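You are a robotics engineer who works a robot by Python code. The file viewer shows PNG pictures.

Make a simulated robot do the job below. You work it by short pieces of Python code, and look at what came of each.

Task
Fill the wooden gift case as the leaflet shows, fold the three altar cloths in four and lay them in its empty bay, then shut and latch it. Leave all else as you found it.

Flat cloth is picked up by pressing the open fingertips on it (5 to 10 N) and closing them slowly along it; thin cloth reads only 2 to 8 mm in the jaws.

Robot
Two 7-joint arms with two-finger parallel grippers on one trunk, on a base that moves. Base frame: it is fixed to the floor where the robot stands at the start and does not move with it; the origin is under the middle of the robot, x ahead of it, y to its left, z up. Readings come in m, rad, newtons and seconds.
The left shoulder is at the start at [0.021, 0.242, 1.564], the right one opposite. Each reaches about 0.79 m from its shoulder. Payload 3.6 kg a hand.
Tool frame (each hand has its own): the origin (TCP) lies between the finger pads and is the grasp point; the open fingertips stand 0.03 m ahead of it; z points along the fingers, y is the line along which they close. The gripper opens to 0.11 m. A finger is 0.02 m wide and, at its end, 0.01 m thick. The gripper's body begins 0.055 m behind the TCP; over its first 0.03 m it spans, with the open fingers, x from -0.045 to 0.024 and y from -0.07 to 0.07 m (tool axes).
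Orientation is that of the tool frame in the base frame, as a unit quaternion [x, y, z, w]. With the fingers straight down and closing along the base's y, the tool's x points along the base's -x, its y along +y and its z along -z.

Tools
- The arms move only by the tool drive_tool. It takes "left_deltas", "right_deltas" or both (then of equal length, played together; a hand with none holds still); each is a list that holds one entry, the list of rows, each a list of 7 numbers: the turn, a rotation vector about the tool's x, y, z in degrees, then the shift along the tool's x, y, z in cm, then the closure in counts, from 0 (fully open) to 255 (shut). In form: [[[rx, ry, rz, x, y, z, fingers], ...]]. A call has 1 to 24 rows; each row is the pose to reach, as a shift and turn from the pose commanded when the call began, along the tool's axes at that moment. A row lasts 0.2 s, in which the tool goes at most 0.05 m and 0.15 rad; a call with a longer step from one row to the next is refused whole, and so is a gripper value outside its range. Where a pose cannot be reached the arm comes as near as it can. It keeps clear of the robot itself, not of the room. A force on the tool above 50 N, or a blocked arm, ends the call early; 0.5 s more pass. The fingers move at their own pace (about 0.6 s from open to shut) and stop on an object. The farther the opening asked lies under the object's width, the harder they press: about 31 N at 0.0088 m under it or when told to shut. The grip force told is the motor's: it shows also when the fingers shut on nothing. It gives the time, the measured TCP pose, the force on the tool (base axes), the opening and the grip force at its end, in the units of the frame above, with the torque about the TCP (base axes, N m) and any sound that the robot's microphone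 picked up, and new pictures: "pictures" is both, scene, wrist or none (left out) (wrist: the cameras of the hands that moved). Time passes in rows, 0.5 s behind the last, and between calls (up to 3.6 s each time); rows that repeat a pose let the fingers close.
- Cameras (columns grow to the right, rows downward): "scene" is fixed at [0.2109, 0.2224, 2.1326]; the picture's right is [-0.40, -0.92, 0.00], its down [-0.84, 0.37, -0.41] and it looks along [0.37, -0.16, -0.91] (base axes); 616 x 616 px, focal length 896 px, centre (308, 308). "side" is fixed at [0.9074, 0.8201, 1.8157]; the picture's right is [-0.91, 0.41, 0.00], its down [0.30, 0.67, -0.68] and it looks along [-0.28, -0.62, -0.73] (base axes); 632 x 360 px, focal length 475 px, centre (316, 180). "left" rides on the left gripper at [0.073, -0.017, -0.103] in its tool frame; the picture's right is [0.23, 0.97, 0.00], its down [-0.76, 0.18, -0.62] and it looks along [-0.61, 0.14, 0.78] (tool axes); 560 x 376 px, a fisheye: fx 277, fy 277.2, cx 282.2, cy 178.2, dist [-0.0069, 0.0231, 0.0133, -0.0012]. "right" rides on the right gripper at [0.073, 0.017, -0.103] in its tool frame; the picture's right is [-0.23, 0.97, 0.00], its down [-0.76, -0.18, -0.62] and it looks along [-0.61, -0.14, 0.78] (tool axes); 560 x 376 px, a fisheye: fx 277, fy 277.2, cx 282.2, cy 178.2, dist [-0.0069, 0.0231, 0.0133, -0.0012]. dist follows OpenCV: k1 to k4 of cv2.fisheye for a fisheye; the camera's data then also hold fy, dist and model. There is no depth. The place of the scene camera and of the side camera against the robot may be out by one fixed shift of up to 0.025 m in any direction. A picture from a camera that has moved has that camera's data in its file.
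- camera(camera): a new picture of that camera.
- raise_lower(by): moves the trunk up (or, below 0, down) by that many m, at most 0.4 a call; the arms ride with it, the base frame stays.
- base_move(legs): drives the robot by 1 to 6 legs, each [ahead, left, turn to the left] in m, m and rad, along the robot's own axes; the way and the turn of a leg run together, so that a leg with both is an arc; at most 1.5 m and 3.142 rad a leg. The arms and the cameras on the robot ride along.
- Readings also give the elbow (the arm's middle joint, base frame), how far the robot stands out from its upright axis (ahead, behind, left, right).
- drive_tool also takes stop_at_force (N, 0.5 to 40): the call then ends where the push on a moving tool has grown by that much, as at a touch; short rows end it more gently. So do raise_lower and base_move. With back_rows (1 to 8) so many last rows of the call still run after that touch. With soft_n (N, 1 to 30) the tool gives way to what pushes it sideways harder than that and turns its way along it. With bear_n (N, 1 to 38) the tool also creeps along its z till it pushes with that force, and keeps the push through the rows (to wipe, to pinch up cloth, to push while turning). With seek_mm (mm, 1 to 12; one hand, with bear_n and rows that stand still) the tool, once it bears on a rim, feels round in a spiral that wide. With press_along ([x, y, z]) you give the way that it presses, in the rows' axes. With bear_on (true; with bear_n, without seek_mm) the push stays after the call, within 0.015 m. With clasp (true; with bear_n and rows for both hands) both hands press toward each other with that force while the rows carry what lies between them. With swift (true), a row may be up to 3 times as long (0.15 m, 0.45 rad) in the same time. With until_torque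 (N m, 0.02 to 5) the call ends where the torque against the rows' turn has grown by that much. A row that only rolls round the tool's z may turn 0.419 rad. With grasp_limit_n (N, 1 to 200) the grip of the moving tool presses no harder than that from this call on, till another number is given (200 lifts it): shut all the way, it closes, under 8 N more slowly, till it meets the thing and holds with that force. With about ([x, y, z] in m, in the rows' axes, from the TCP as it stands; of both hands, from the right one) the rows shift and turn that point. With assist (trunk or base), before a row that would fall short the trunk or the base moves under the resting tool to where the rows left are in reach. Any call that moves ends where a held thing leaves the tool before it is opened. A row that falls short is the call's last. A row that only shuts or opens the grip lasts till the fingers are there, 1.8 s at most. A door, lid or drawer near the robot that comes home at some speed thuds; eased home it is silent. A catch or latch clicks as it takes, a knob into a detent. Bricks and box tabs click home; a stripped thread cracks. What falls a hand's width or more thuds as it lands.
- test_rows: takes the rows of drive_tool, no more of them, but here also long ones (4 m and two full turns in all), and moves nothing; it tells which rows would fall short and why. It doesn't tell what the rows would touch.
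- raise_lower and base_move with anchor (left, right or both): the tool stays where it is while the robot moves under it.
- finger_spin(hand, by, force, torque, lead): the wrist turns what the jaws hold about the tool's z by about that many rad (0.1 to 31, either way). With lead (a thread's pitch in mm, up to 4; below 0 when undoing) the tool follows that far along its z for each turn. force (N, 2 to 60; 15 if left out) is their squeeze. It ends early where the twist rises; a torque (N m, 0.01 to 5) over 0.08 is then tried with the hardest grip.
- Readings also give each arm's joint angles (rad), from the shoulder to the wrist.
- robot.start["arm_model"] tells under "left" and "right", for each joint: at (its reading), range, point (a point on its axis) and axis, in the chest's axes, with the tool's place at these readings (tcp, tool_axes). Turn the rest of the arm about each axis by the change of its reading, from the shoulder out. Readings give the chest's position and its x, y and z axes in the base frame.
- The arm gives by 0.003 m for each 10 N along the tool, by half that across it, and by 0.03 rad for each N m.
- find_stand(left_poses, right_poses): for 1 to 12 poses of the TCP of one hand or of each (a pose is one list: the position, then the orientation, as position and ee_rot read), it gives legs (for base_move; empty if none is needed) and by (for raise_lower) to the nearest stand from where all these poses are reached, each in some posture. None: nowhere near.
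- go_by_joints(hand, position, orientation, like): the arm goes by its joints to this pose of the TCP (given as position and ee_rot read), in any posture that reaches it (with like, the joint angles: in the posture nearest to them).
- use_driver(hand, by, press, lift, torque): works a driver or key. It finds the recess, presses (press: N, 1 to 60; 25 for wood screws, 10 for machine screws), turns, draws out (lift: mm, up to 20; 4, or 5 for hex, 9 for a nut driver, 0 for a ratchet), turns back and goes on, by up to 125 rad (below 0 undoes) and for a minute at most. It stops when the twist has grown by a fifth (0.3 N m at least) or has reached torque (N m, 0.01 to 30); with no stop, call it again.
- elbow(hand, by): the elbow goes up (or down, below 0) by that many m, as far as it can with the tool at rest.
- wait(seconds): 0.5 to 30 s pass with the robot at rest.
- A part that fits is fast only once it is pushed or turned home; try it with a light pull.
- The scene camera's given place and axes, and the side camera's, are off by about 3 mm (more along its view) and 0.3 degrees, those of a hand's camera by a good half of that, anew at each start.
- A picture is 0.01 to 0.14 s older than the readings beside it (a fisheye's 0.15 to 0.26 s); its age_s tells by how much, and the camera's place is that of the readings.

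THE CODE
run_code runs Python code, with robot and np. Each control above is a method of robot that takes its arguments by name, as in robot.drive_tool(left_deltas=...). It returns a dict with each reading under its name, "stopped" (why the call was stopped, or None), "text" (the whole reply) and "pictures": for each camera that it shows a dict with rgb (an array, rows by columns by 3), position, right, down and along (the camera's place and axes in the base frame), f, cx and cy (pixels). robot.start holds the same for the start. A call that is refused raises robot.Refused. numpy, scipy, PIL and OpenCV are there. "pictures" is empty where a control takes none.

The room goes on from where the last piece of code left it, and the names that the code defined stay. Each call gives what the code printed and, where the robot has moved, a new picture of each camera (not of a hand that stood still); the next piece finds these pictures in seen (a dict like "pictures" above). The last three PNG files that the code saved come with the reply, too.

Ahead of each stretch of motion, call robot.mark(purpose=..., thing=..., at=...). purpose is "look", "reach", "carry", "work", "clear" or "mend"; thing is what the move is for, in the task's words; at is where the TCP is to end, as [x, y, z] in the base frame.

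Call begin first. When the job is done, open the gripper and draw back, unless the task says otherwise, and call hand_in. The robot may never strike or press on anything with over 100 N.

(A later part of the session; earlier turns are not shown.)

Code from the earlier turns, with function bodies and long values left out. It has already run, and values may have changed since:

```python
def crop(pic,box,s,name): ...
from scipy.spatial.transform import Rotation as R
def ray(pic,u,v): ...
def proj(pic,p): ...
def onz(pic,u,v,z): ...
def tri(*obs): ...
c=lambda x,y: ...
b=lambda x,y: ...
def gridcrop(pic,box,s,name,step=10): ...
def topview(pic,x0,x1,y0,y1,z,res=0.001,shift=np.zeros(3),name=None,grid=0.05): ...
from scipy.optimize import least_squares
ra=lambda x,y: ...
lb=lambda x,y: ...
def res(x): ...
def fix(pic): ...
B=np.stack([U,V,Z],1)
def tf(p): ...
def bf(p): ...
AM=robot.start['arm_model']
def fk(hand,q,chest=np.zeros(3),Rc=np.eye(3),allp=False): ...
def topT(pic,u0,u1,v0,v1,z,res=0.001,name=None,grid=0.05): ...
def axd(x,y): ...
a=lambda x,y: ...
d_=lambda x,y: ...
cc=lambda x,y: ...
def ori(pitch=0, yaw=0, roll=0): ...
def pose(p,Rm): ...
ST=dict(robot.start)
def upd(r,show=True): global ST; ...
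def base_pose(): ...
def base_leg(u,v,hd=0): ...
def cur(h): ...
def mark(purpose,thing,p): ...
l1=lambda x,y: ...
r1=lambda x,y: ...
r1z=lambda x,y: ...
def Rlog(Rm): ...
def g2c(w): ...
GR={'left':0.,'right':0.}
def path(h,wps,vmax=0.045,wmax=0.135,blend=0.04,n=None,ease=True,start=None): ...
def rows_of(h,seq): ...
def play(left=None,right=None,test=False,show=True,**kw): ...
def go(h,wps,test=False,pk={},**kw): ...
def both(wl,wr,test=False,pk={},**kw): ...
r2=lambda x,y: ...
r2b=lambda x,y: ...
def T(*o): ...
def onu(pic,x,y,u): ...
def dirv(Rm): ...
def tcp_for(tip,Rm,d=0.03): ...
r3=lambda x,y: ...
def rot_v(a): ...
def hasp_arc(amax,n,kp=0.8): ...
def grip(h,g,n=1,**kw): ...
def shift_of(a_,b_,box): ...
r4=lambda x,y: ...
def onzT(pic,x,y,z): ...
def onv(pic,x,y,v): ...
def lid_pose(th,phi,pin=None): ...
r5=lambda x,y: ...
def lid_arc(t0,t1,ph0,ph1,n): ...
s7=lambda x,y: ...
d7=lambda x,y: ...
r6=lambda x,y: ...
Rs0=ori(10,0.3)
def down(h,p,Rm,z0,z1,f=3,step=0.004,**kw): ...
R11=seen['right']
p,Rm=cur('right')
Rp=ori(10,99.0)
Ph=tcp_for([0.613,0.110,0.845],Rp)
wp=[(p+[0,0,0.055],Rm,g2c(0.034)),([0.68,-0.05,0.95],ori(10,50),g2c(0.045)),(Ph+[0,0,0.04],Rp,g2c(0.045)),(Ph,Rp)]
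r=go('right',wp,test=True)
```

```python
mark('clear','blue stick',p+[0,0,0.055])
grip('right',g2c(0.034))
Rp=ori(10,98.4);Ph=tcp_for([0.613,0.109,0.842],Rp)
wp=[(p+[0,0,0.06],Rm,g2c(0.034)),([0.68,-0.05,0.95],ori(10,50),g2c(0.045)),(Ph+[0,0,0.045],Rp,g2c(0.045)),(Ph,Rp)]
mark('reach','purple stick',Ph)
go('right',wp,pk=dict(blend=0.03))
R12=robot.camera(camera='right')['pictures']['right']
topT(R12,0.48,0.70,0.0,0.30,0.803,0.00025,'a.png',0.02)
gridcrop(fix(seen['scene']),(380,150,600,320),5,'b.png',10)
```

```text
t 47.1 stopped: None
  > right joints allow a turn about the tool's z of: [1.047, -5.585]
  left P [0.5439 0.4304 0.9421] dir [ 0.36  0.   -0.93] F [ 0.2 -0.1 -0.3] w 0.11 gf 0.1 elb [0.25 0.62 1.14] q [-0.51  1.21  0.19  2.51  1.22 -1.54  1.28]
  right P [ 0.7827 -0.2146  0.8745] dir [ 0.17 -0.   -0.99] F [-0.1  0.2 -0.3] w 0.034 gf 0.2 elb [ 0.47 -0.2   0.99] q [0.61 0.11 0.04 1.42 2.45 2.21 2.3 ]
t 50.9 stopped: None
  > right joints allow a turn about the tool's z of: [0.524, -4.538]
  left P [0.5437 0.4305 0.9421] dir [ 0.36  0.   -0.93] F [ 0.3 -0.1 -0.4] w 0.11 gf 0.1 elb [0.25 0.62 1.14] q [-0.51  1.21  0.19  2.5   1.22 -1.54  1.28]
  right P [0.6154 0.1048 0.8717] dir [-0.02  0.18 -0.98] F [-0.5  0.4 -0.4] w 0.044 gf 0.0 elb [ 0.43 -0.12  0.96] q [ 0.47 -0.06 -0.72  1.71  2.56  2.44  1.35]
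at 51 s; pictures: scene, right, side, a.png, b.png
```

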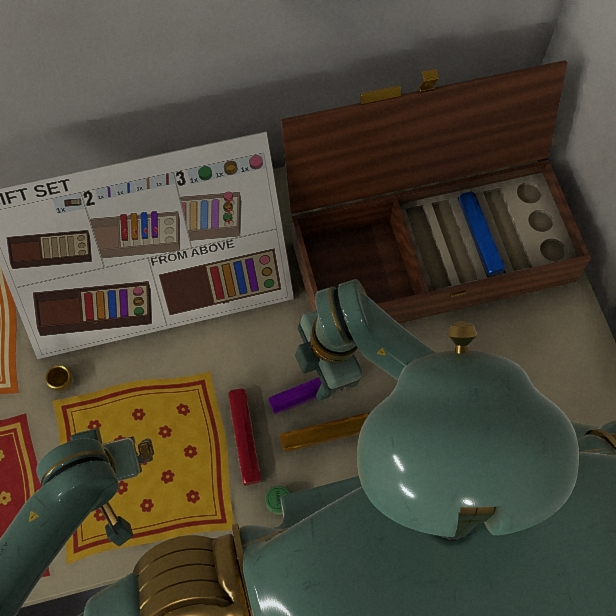

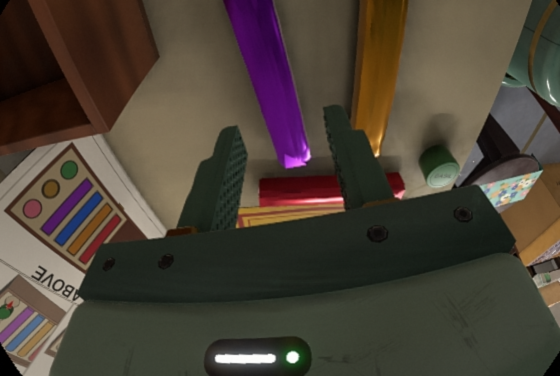

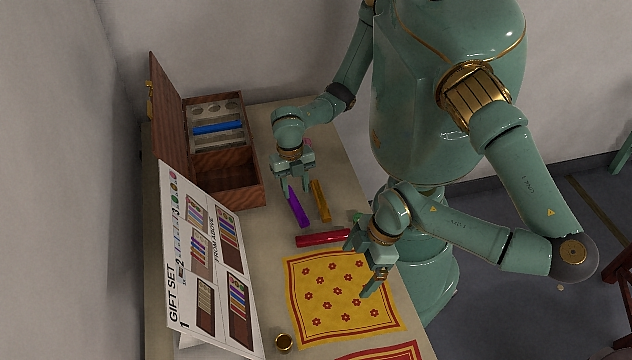

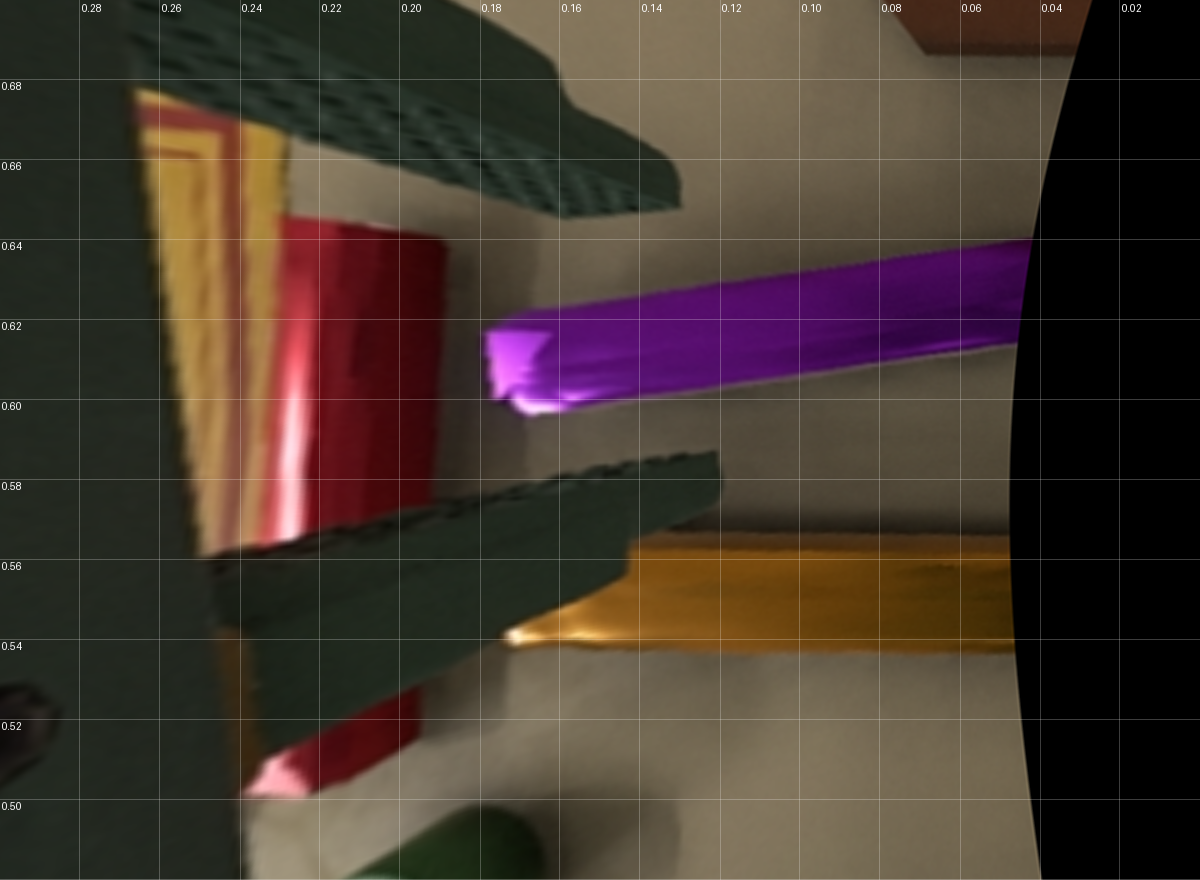

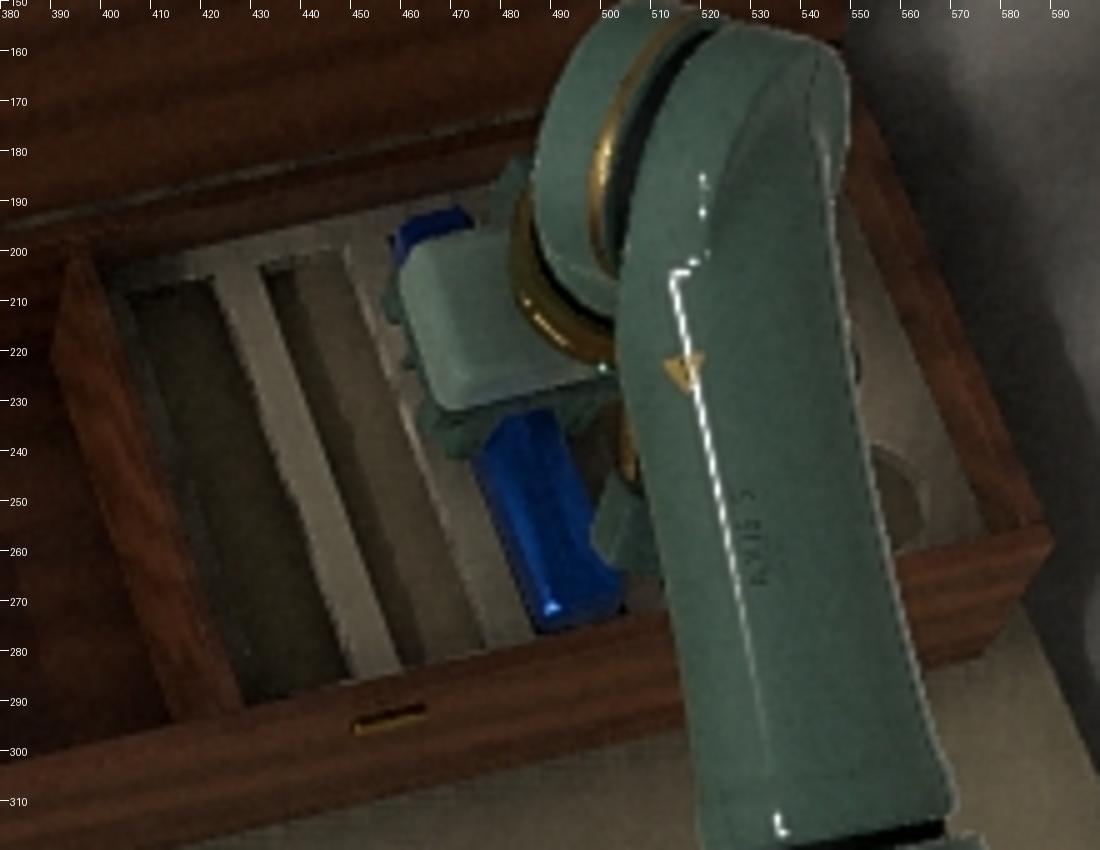

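```python
def pick_stick(name,c,yaw,ztip=0.7925):
    Rs=ori(10,yaw);Pg=tcp_for([c[0],c[1],ztip],Rs)
    mark('reach',name,Pg)
    go('right',[(Pg+[0,0,0.02],Rs,g2c(0.042)),(Pg,Rs,g2c(0.036))],pk=dict(vmax=0.025),show=False)
    grip('right',255,grasp_limit_n=18)
    return 0.022<ST['right_grip_width']<0.03
def hand_view(pic,h,name,z=0.803,pitch=10,L=0.09):
    # view of a level plane in the hand's own yaw frame, centred on the TCP
    p,Rm=cur(h);yv=B.T@Rm[:,1];yaw=np.arctan2(-yv[0],yv[1]);Q=B@R.from_euler('z',yaw).as_matrix()
    q=dict(pic)
    for k in('right','down','along'):q[k]=Q.T@np.array(pic[k])
    q['position']=Q.T@(np.array(pic['position'])-bf([p[0],p[1],0]))
    return topview(q,-L,L,-0.06,0.06,z,0.0002,name=name,grid=0.01)
if pick_stick('purple stick',(0.6181,0.106),98.4):
    G=cur('right')
    Ph=np.array([0.783,-0.2595,0.905])
    wp=[(G[0]+[0,-0.005,0.115],G[1]),([0.70,-0.10,0.945],ori(10,45)),([0.775,-0.25,0.94],Rs0),(Ph,Rs0)]
    r=go('right',wp,test=True)
    if 'every row' in r['text']:
        mark('carry','purple stick',[0.783,-0.2595,0.876])
        go('right',wp,pk=dict(vmax=0.04,blend=0.03))
        R13=robot.camera(camera='right')['pictures']['right']
        topT(R13,0.68,0.90,-0.38,-0.10,0.843,0.00025,'a.png',0.02)
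        hand_view(R13,'right','b.png',z=cur('right')[0][2]-(G[0][2]-0.803))
```

```text
t 53.3 stopped: None
  > right joints allow a turn about the tool's z of: [0.0, -4.538]
  left P [0.5437 0.4304 0.9421] dir [ 0.36  0.   -0.93] F [ 0.3 -0.4 -0.4] w 0.11 gf 0.1 elb [0.25 0.62 1.14] q [-0.51  1.21  0.19  2.5   1.22 -1.54  1.28]
  right P [0.6187 0.1011 0.8227] dir [-0.02  0.17 -0.99] F [-1.1 -0.2  1.3] w 0.0272 gf 18.0 elb [ 0.4  -0.11  0.95] q [ 0.37 -0.12 -0.64  1.59  2.56  2.23  1.34]
every row is in reach
t 57.4 stopped: None
  > right joints allow a turn about the tool's z of: [1.222, -5.411]
  left P [0.5438 0.4303 0.9422] dir [ 0.36  0.   -0.93] F [ 0.2  0.1 -0.1] w 0.11 gf 0.1 elb [0.25 0.62 1.14] q [-0.51  1.21  0.19  2.5   1.22 -1.54  1.28]
  right P [ 0.782  -0.2609  0.9047] dir [ 0.18  0.   -0.98] F [ 0.3  0.5 -0.5] w 0.0272 gf 17.4 elb [ 0.49 -0.19  1.  ] q [0.67 0.07 0.25 1.45 2.24 2.34 2.02]
at 57 s; pictures: scene, right, side, a.png, b.png
```

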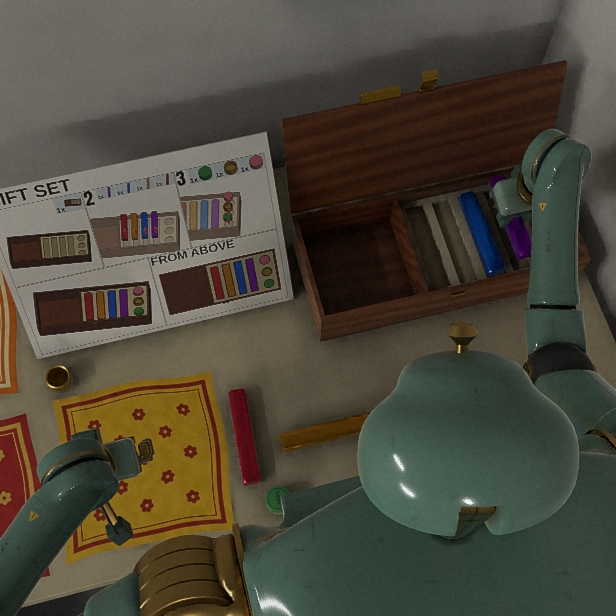

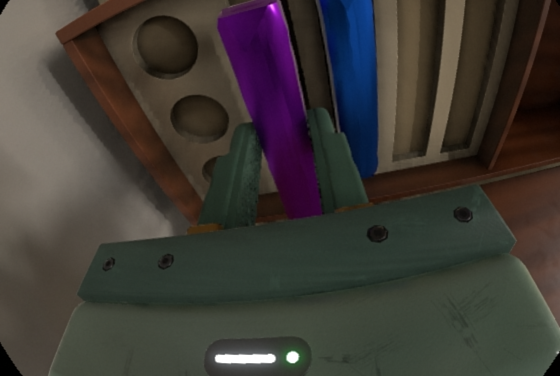

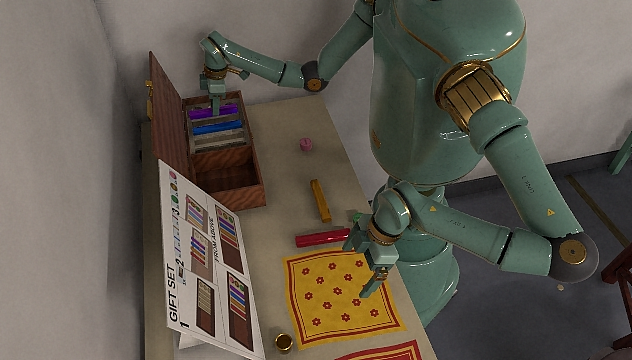

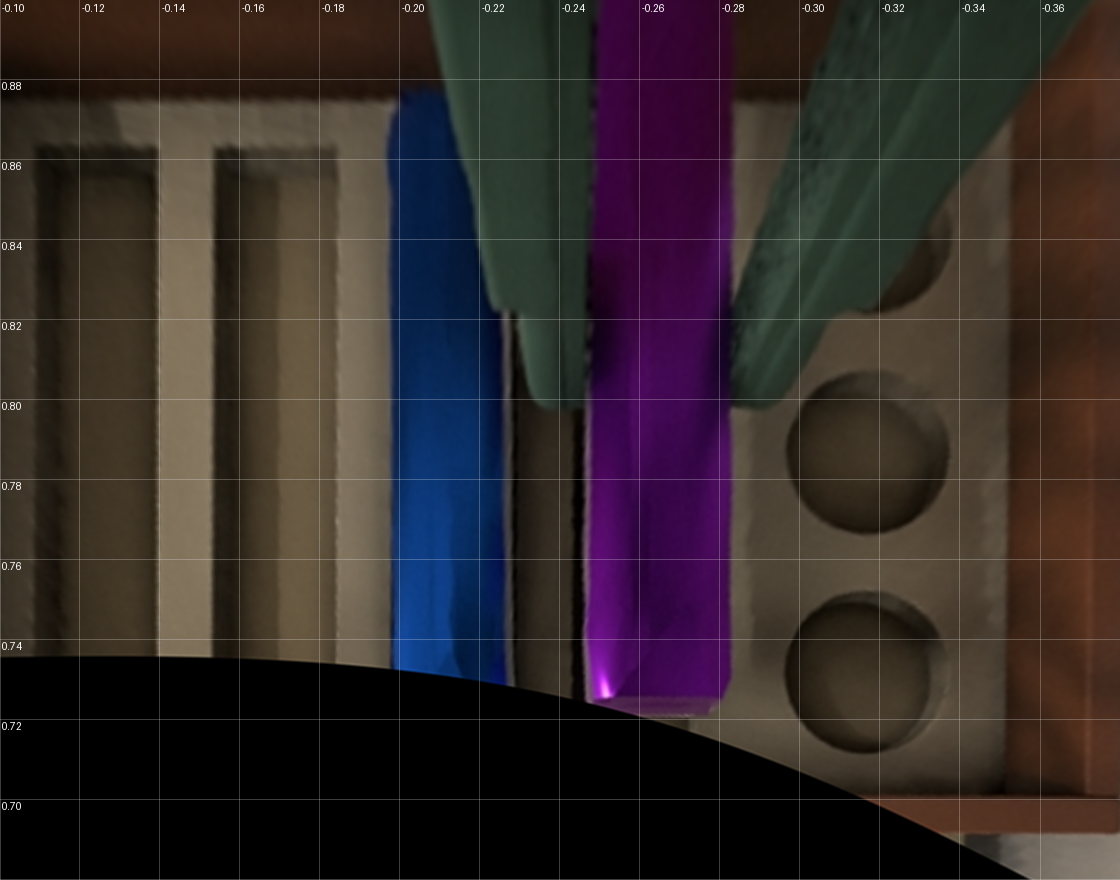

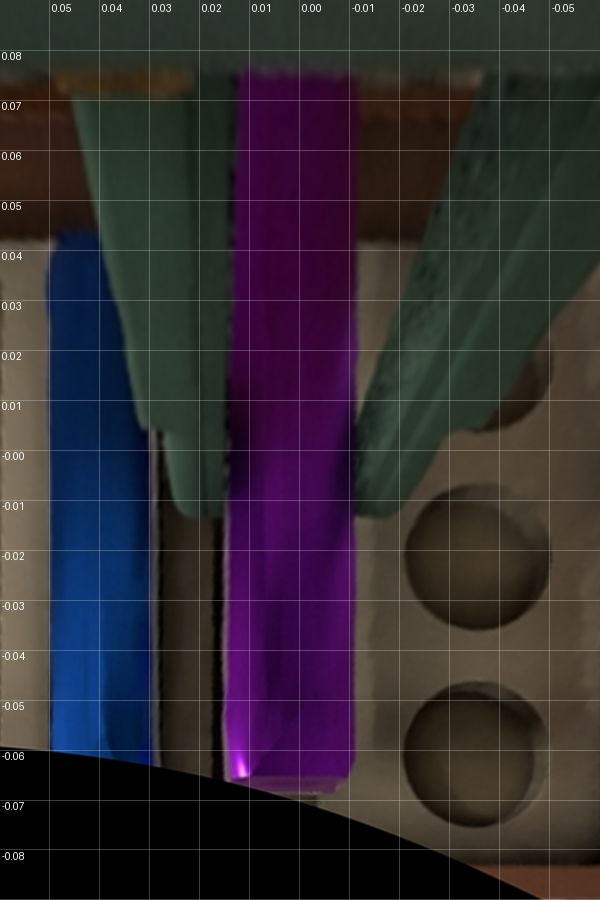

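```python
Rs0=ori(10,0.4)
down('right',[0.7795,-0.2597],Rs0,0.897,0.873)
topT(robot.camera(camera='right')['pictures']['right'],0.68,0.90,-0.38,-0.10,0.843,0.00025,'a.png',0.02)
```

```text
t 59.6 stopped: stopped in row 7 (right hand): the force on the tool changed by as much as was asked; the commanded pose now lies on the row's line, as far along as the tool got
  > right joints allow a turn about the tool's z of: [1.222, -5.411]
  > stopped in row 7 (right hand): the force on the tool changed by as much as was asked; the commanded pose now lies on the row's line, as far along as the tool got
  left P [0.5438 0.4304 0.9421] dir [ 0.36  0.   -0.93] F [ 0.4  0.2 -0.2] w 0.11 gf 0.1 elb [0.25 0.62 1.14] q [-0.51  1.21  0.19  2.51  1.22 -1.54  1.28]
  right P [ 0.7795 -0.2591  0.8761] dir [ 0.17  0.   -0.99] F [-0.2  0.3  0. ] w 0.0272 gf 17.6 elb [ 0.48 -0.18  0.99] q [0.64 0.04 0.28 1.4  2.29 2.22 2.06]
at 60 s; pictures: scene, right, side, a.png
```

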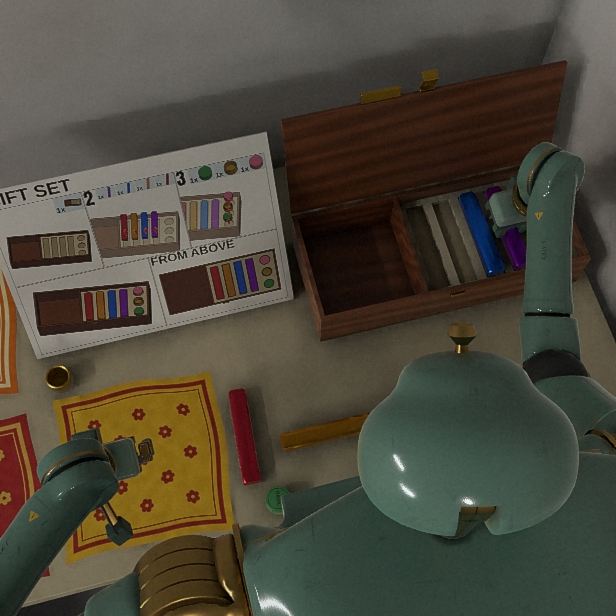

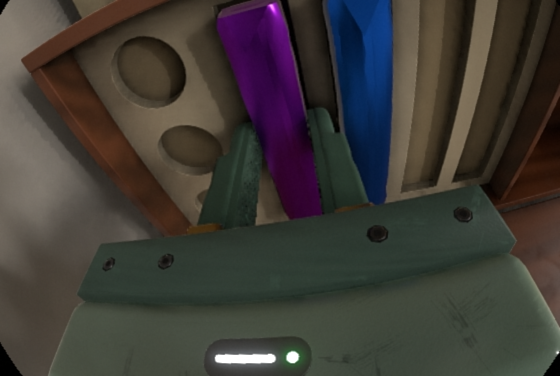

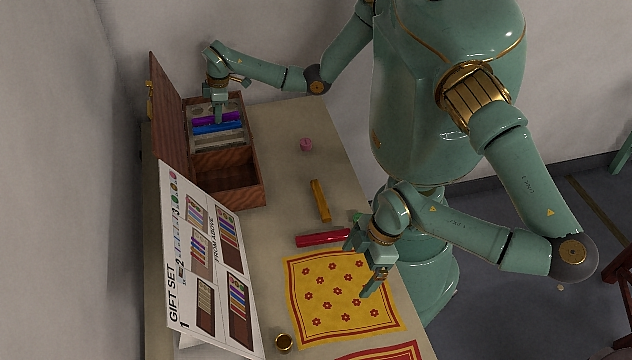

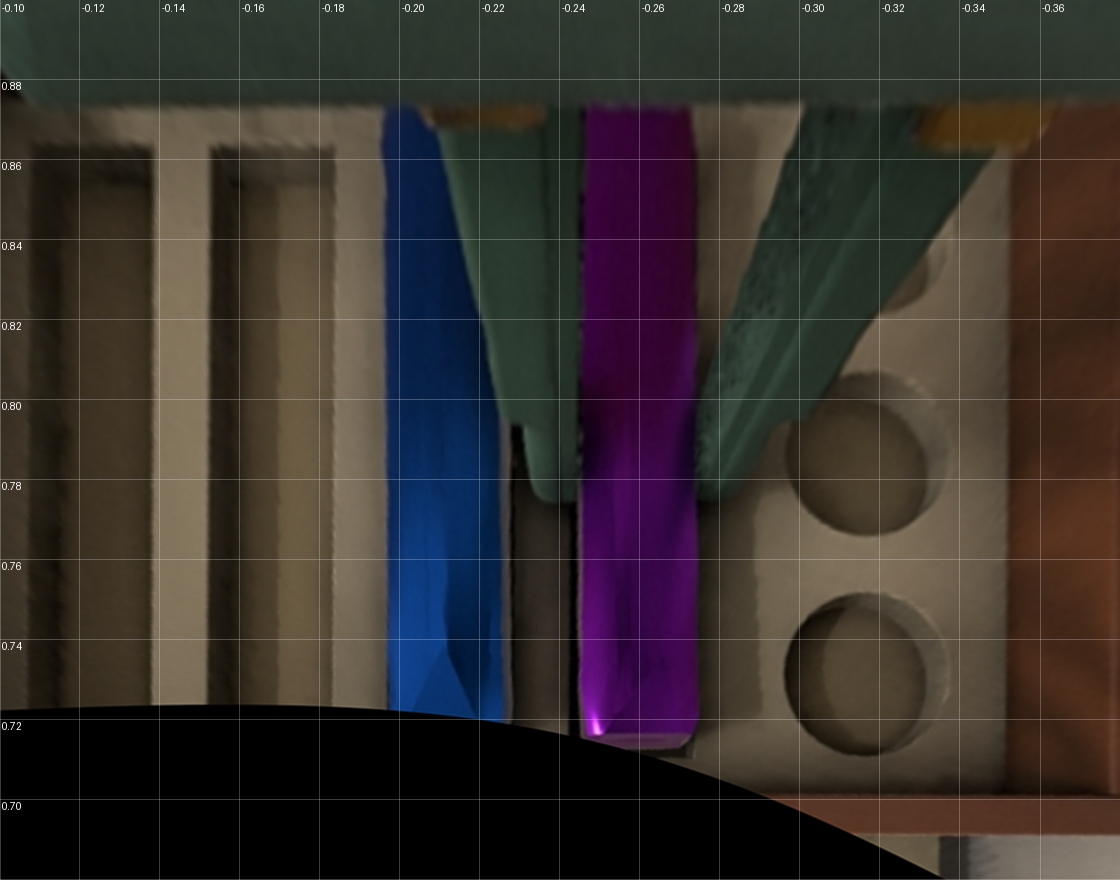

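```python
p,Rm=cur('right')
Rp=ori(10,89.5);Ph=tcp_for([0.550,0.102,0.842],Rp)
wp=[(p+[0,0,0.06],Rm,g2c(0.033)),([0.66,-0.06,0.945],ori(10,48),g2c(0.045)),(Ph+[0,0,0.04],Rp,g2c(0.045)),(Ph,Rp)]
r=go('right',wp,test=True)
if 'every row' in r['text']:
    mark('clear','purple stick',p+[0,0,0.055])
    grip('right',g2c(0.033))
    mark('reach','orange stick',Ph)
    go('right',wp,pk=dict(blend=0.03))
    R12=robot.camera(camera='right')['pictures']['right']
    topT(R12,0.44,0.68,0.0,0.30,0.803,0.00025,'a.png',0.02)
```

```text
every row is in reach
t 60.3 stopped: None
  > right joints allow a turn about the tool's z of: [1.222, -5.411]
  left P [0.5438 0.4303 0.9421] dir [ 0.36  0.   -0.93] F [ 0.4  0.3 -0.1] w 0.11 gf 0.1 elb [0.25 0.62 1.14] q [-0.51  1.21  0.19  2.51  1.22 -1.54  1.28]
  right P [ 0.78   -0.2591  0.8759] dir [ 0.17  0.   -0.99] F [-0.2  0.7 -0.2] w 0.0332 gf 0.0 elb [ 0.48 -0.18  0.99] q [0.65 0.04 0.28 1.4  2.29 2.21 2.06]
t 63.8 stopped: None
  > right joints allow a turn about the tool's z of: [0.524, -4.887]
  left P [0.5438 0.4305 0.9422] dir [ 0.36  0.   -0.93] F [ 0.3  0.  -0.5] w 0.11 gf 0.1 elb [0.25 0.62 1.14] q [-0.52  1.21  0.19  2.51  1.22 -1.54  1.28]
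  right P [0.5506 0.0978 0.8701] dir [ 0.    0.17 -0.99] F [-0.4  0.2 -0.1] w 0.0452 gf 0.0 elb [ 0.38 -0.14  0.94] q [ 0.32  0.   -0.82  1.94  2.44  2.53  1.52]
at 64 s; pictures: scene, right, side, a.png
```

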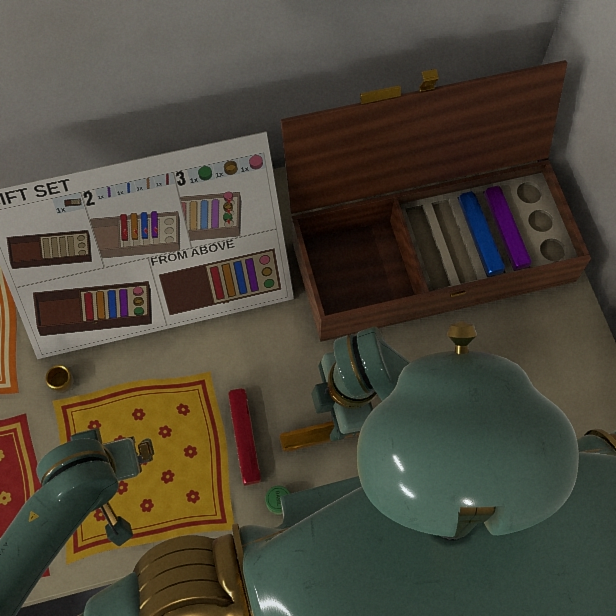

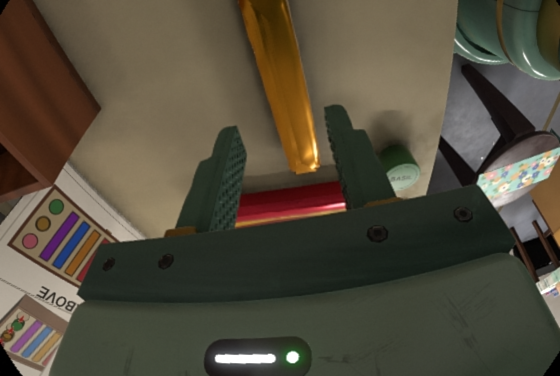

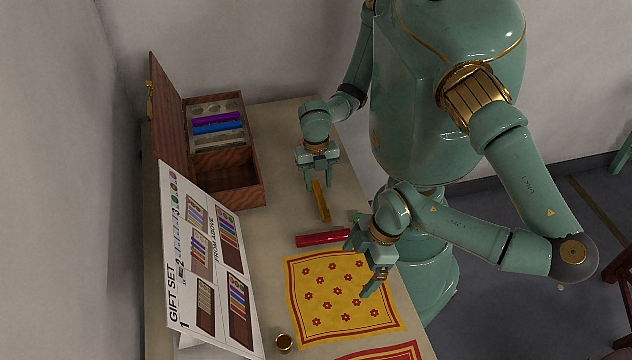

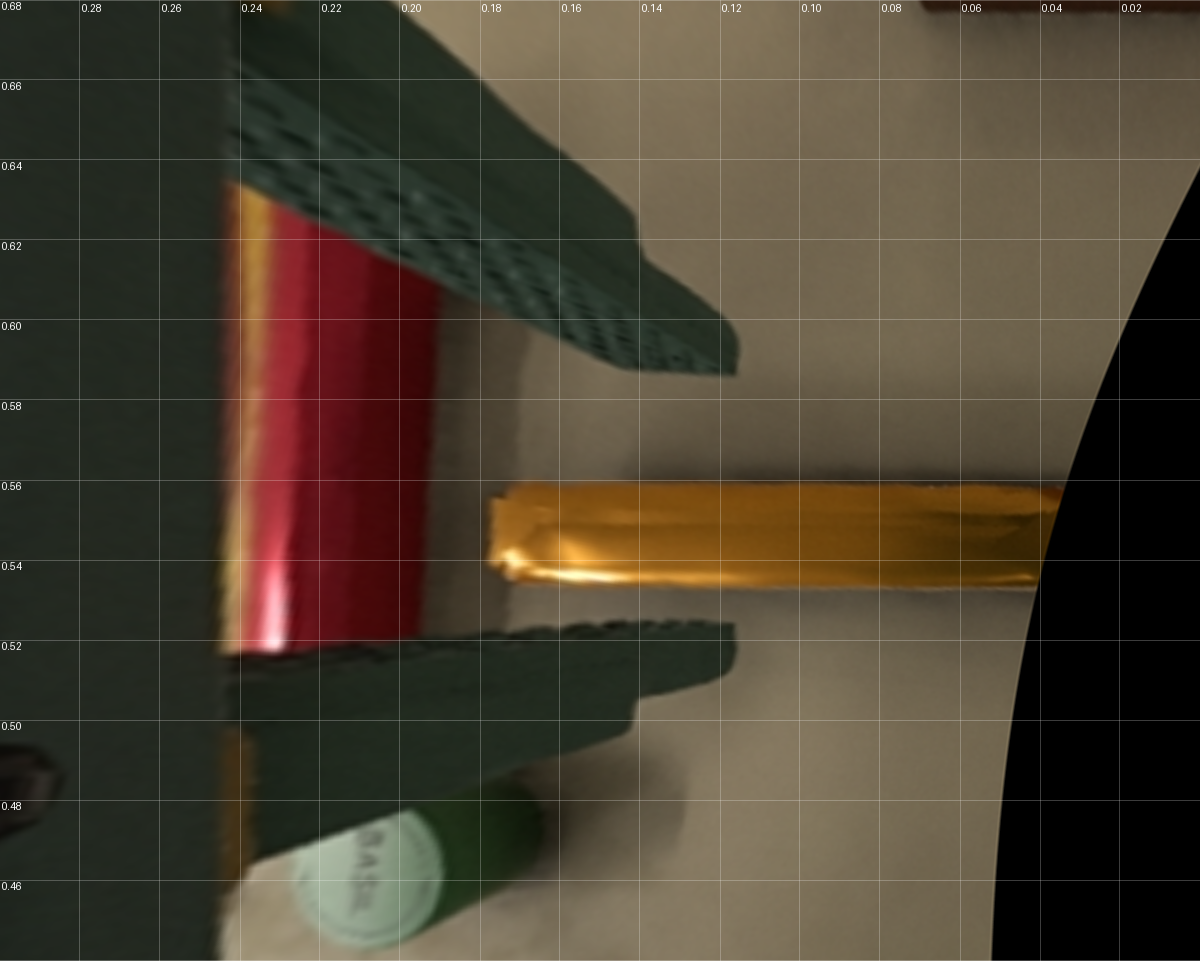

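```python
if pick_stick('orange stick',(0.5465,0.1075),89.5):
    G=cur('right')
    Ph=np.array([0.781,-0.169,0.905])
    wp=[(G[0]+[0.01,-0.005,0.115],G[1]),([0.68,-0.05,0.945],ori(10,42)),([0.775,-0.162,0.94],Rs0),(Ph,Rs0)]
    r=go('right',wp,test=True)
    if 'every row' in r['text']:
        mark('carry','orange stick',[0.781,-0.169,0.876])
        go('right',wp,pk=dict(vmax=0.04,blend=0.03))
        R13=robot.camera(camera='right')['pictures']['right']
        topT(R13,0.68,0.90,-0.30,-0.06,0.843,0.00025,'a.png',0.02)
        hand_view(R13,'right','b.png',z=cur('right')[0][2]-(G[0][2]-0.803))
```

```text
t 66.2 stopped: None
  > right joints allow a turn about the tool's z of: [0.0, -4.887]
  left P [0.5438 0.4304 0.9421] dir [ 0.36  0.   -0.93] F [ 0.2  0.1 -0.3] w 0.11 gf 0.2 elb [0.25 0.62 1.14] q [-0.51  1.21  0.19  2.5   1.22 -1.54  1.28]
  right P [0.5466 0.1017 0.8224] dir [ 0.    0.17 -0.98] F [-0.4  0.2  0. ] w 0.0272 gf 18.3 elb [ 0.34 -0.12  0.94] q [ 0.19 -0.06 -0.74  1.83  2.46  2.28  1.56]
every row is in reach
t 70.0 stopped: None
  > right joints allow a turn about the tool's z of: [1.047, -5.585]
  left P [0.5439 0.4304 0.9421] dir [ 0.36  0.   -0.93] F [ 0.1  0.1 -0.1] w 0.11 gf 0.0 elb [0.25 0.62 1.14] q [-0.52  1.21  0.2   2.51  1.22 -1.54  1.28]
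  right P [ 0.7809 -0.1691  0.905 ] dir [ 0.18  0.   -0.98] F [-0.1  0.3 -1.2] w 0.0272 gf 17.9 elb [ 0.48 -0.16  0.99] q [ 0.63 -0.02  0.06  1.52  2.21  2.38  2.19]
at 70 s; pictures: scene, right, side, a.png, b.png
```

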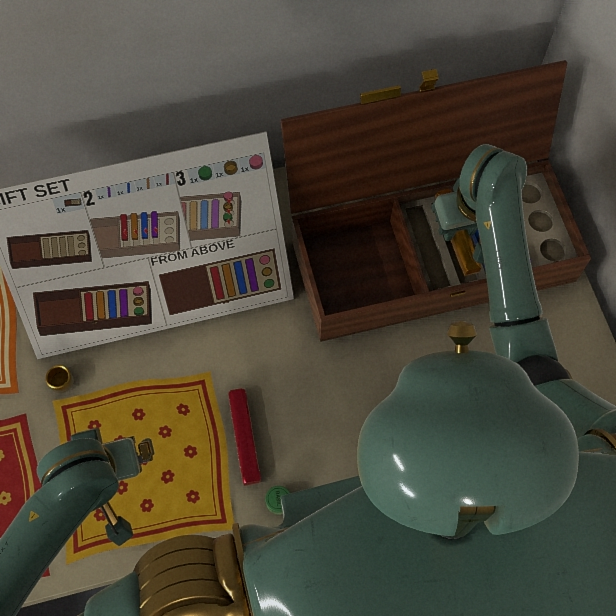

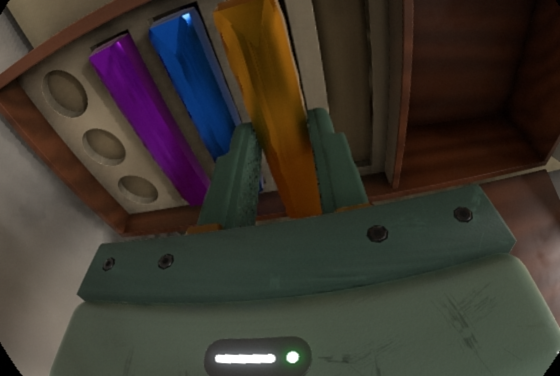

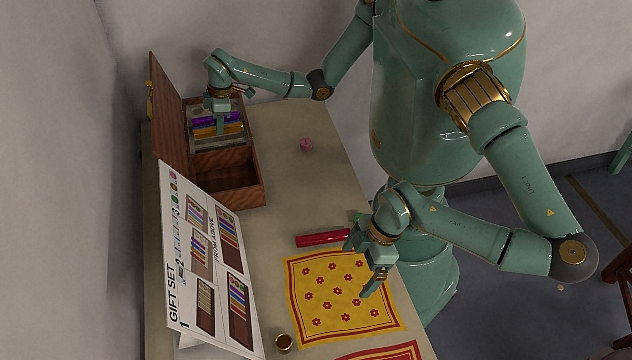

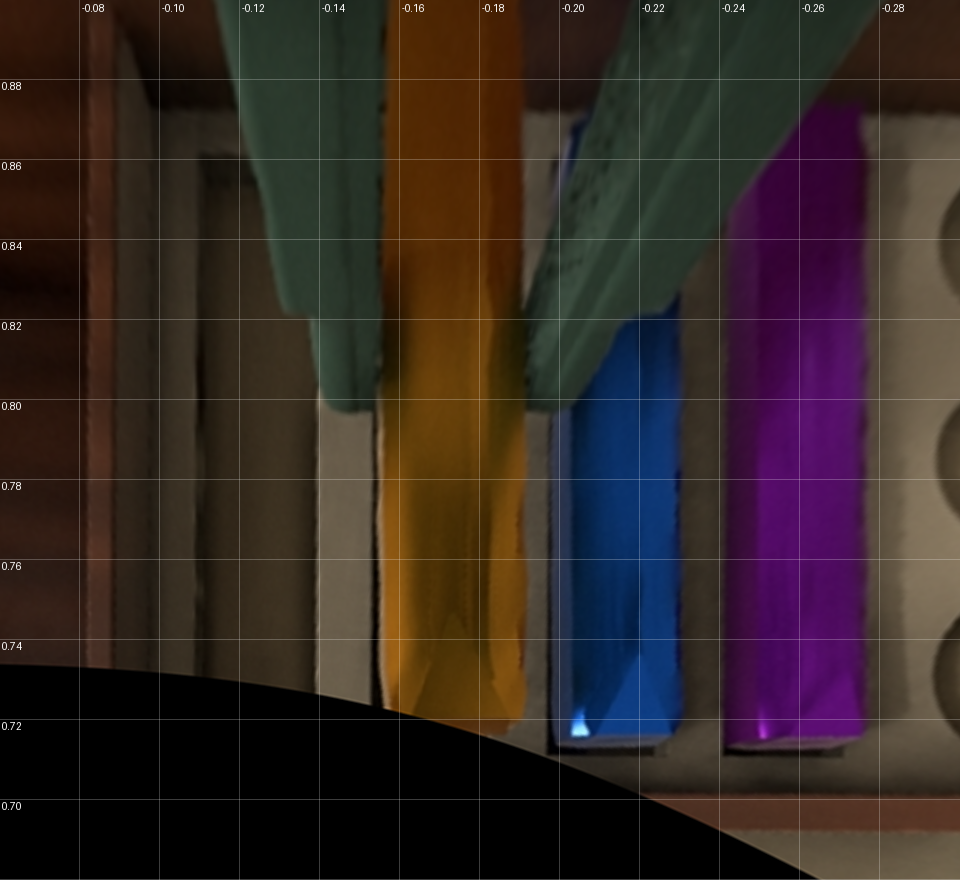

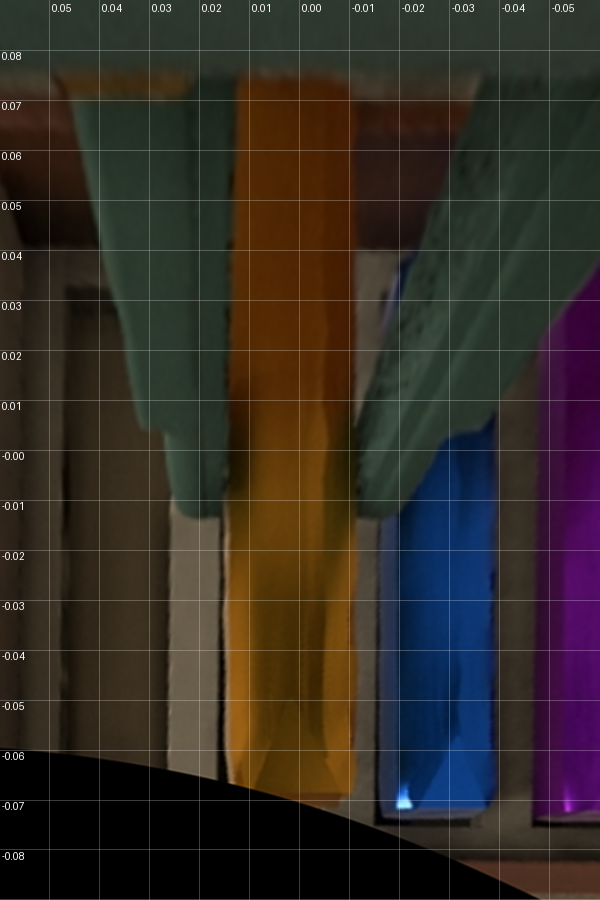

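```python
Rs0=ori(10,0.2)
down('right',[0.7825,-0.170],Rs0,0.897,0.869)
topT(robot.camera(camera='right')['pictures']['right'],0.68,0.90,-0.30,-0.06,0.842,0.00025,'a.png',0.02)
```

```text
t 72.3 stopped: stopped in row 8 (right hand): the force on the tool changed by as much as was asked; the commanded pose now lies on the row's line, as far along as the tool got
  > right joints allow a turn about the tool's z of: [0.873, -5.76]
  > stopped in row 8 (right hand): the force on the tool changed by as much as was asked; the commanded pose now lies on the row's line, as far along as the tool got
  left P [0.5438 0.4305 0.9421] dir [ 0.36  0.   -0.93] F [ 0.2  0.1 -0.1] w 0.11 gf 0.0 elb [0.25 0.62 1.14] q [-0.52  1.21  0.2   2.51  1.22 -1.54  1.28]
  right P [ 0.7822 -0.1696  0.8757] dir [ 0.17 -0.   -0.99] F [-0.2  1.8 -0.3] w 0.0272 gf 18.4 elb [ 0.47 -0.14  0.98] q [ 0.61 -0.07  0.12  1.45  2.24  2.22  2.24]
at 72 s; pictures: scene, right, side, a.png
```

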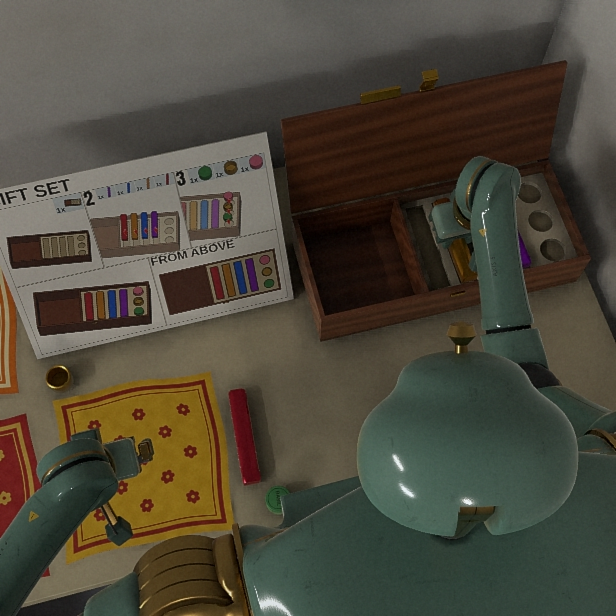

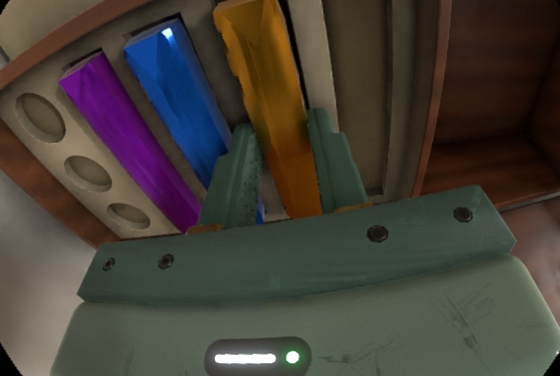

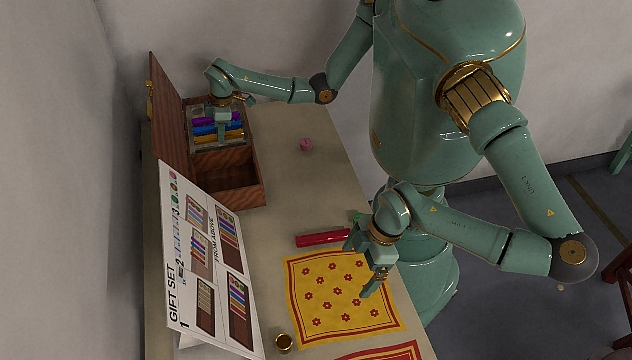

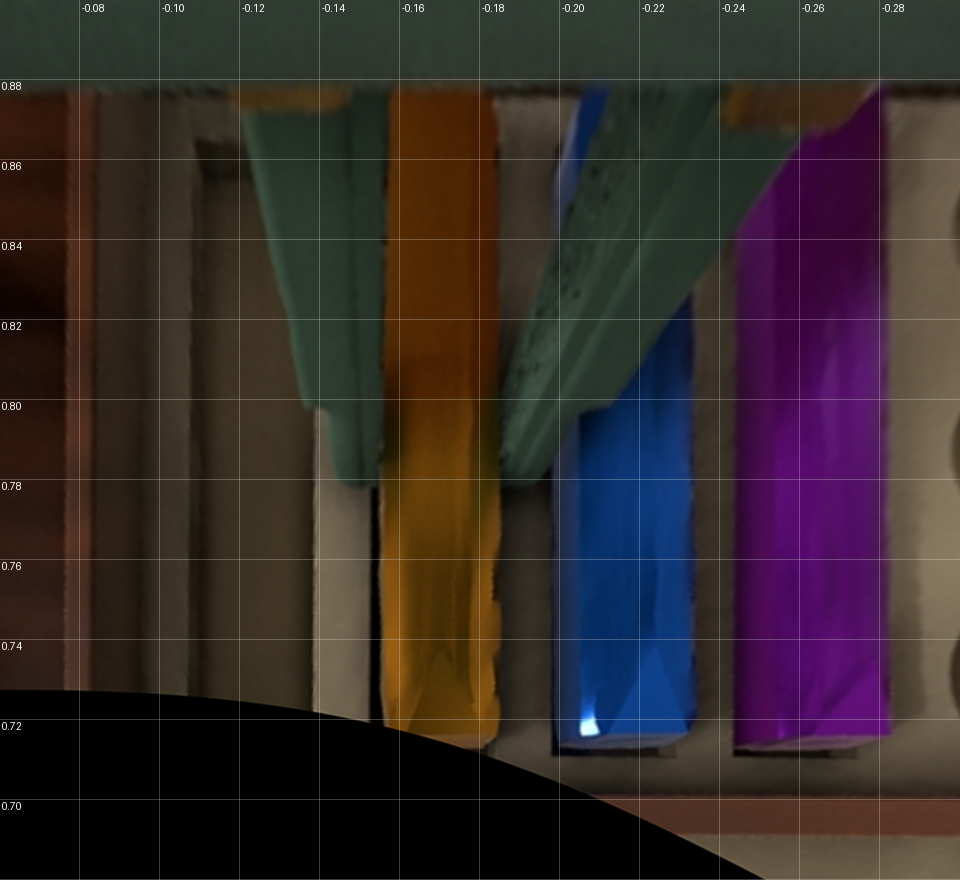

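```python
p,Rm=cur('right')
Rp=ori(10,-3.3);Ph=tcp_for([0.568,0.228,0.842],Rp)
wp=[(p+[0,0,0.06],Rm,g2c(0.033)),([0.64,0.10,0.94],None,g2c(0.045)),(Ph+[0,0,0.04],Rp,g2c(0.045)),(Ph,Rp),(Ph-[0,0,0.05],Rp)]
r=go('right',wp,test=True)
def chest(): return np.array(ST['chest position']),np.array(ST['chest axes']).T
def ik(h,p,Rm,q0,elb=None,ch=None,lim=True):
    c_,Rc=ch or chest();rg=np.array(AM[h]['range']);q0=np.clip(q0,rg[:,0]+1e-3,rg[:,1]-1e-3)
    def f(q):
        P_,Q_,ps=fk(h,q,c_,Rc,True)
        o=list((P_-bf(p))*10)+list(Rlog(Q_.T@Rm))+list(0.003*(q-q0))
        if elb is not None:o.append(0.3*(tf(ps[3])[elb[0]]-elb[1]))
        return o
    r=least_squares(f,q0,bounds=(rg[:,0],rg[:,1]) if lim else (-np.inf,np.inf))
    P_,Q_,ps=fk(h,r.x,c_,Rc,True)
    return r.x.round(2),tf(ps[3]).round(2),round(np.linalg.norm(P_-bf(p)),4),round(np.linalg.norm(Rlog(Q_.T@Rm)),3)
qA=np.array(ST['right_joint angles']);qB=qA.copy();qB[4:]=[0.5,-2.2,0.5]
for nm,pp,RR in[('now',p,Rm),('red',Ph-[0,0,0.05],Rp),('green',[0.46,0.208,0.825],ori(5,40)),('pink',[0.53,-0.127,0.825],ori(10,0)),('rear well',[0.838,-0.317,0.88],ori(10,0))]:
    print(nm,ik('right',pp,RR,qA,lim=False),ik('right',pp,RR,qB,lim=False))
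```

```text
right hand would fall short: row 11, 12, 13, 14, 15 (row 11: the arm would meet the robot's body; short by 0.022 m and 0.017 rad; another posture of the arm reaches the last pose; with assist the robot looks for a place from which the rows are in reach)
now (array([ 0.61, -0.07,  0.12,  1.45,  2.24,  2.22,  2.24]), array([ 0.47, -0.14,  0.98]), np.float64(0.0), np.float64(0.0)) (array([ 0.63, -0.15,  0.21,  1.45,  0.56, -2.2 ,  0.58]), array([ 0.47, -0.12,  0.99]), np.float64(0.0), np.float64(0.0))
red (array([ 0.12, -0.59, -0.69,  1.31,  1.95,  1.94,  3.28]), array([0.32, 0.03, 0.99]), np.float64(0.0), np.float64(0.0)) (array([ 0.1 , -0.61, -0.66,  1.31,  0.03, -1.92,  1.37]), array([0.32, 0.03, 1.  ]), np.float64(0.0), np.float64(0.0))
green (array([-0.04, -0.37, -0.96,  1.65,  2.  ,  2.22,  2.52]), array([ 0.27, -0.03,  0.96]), np.float64(0.0), np.float64(0.0)) (array([-0.11, -0.42, -0.9 ,  1.65,  0.31, -2.16,  0.84]), array([ 0.25, -0.01,  0.97]), np.float64(0.0), np.float64(0.0))
pink (array([-0.25, -0.17, -0.03,  2.27,  2.23,  2.16,  2.31]), array([ 0.22, -0.11,  0.94]), np.float64(0.0), np.float64(0.0)) (array([-0.25, -0.24,  0.01,  2.27,  0.53, -2.14,  0.58]), array([ 0.22, -0.09,  0.95]), np.float64(0.0), np.float64(0.0))
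rear well (array([0.9 , 0.16, 0.33, 0.94, 2.45, 1.92, 2.16]), array([ 0.53, -0.22,  1.05]), np.float64(0.0), np.float64(0.0)) (array([ 0.89,  0.2 ,  0.25,  0.94,  0.64, -1.92,  0.31]), array([ 0.53, -0.23,  1.05]), np.float64(0.0), np.float64(0.0))
at 72 s; pictures: scene, side
```

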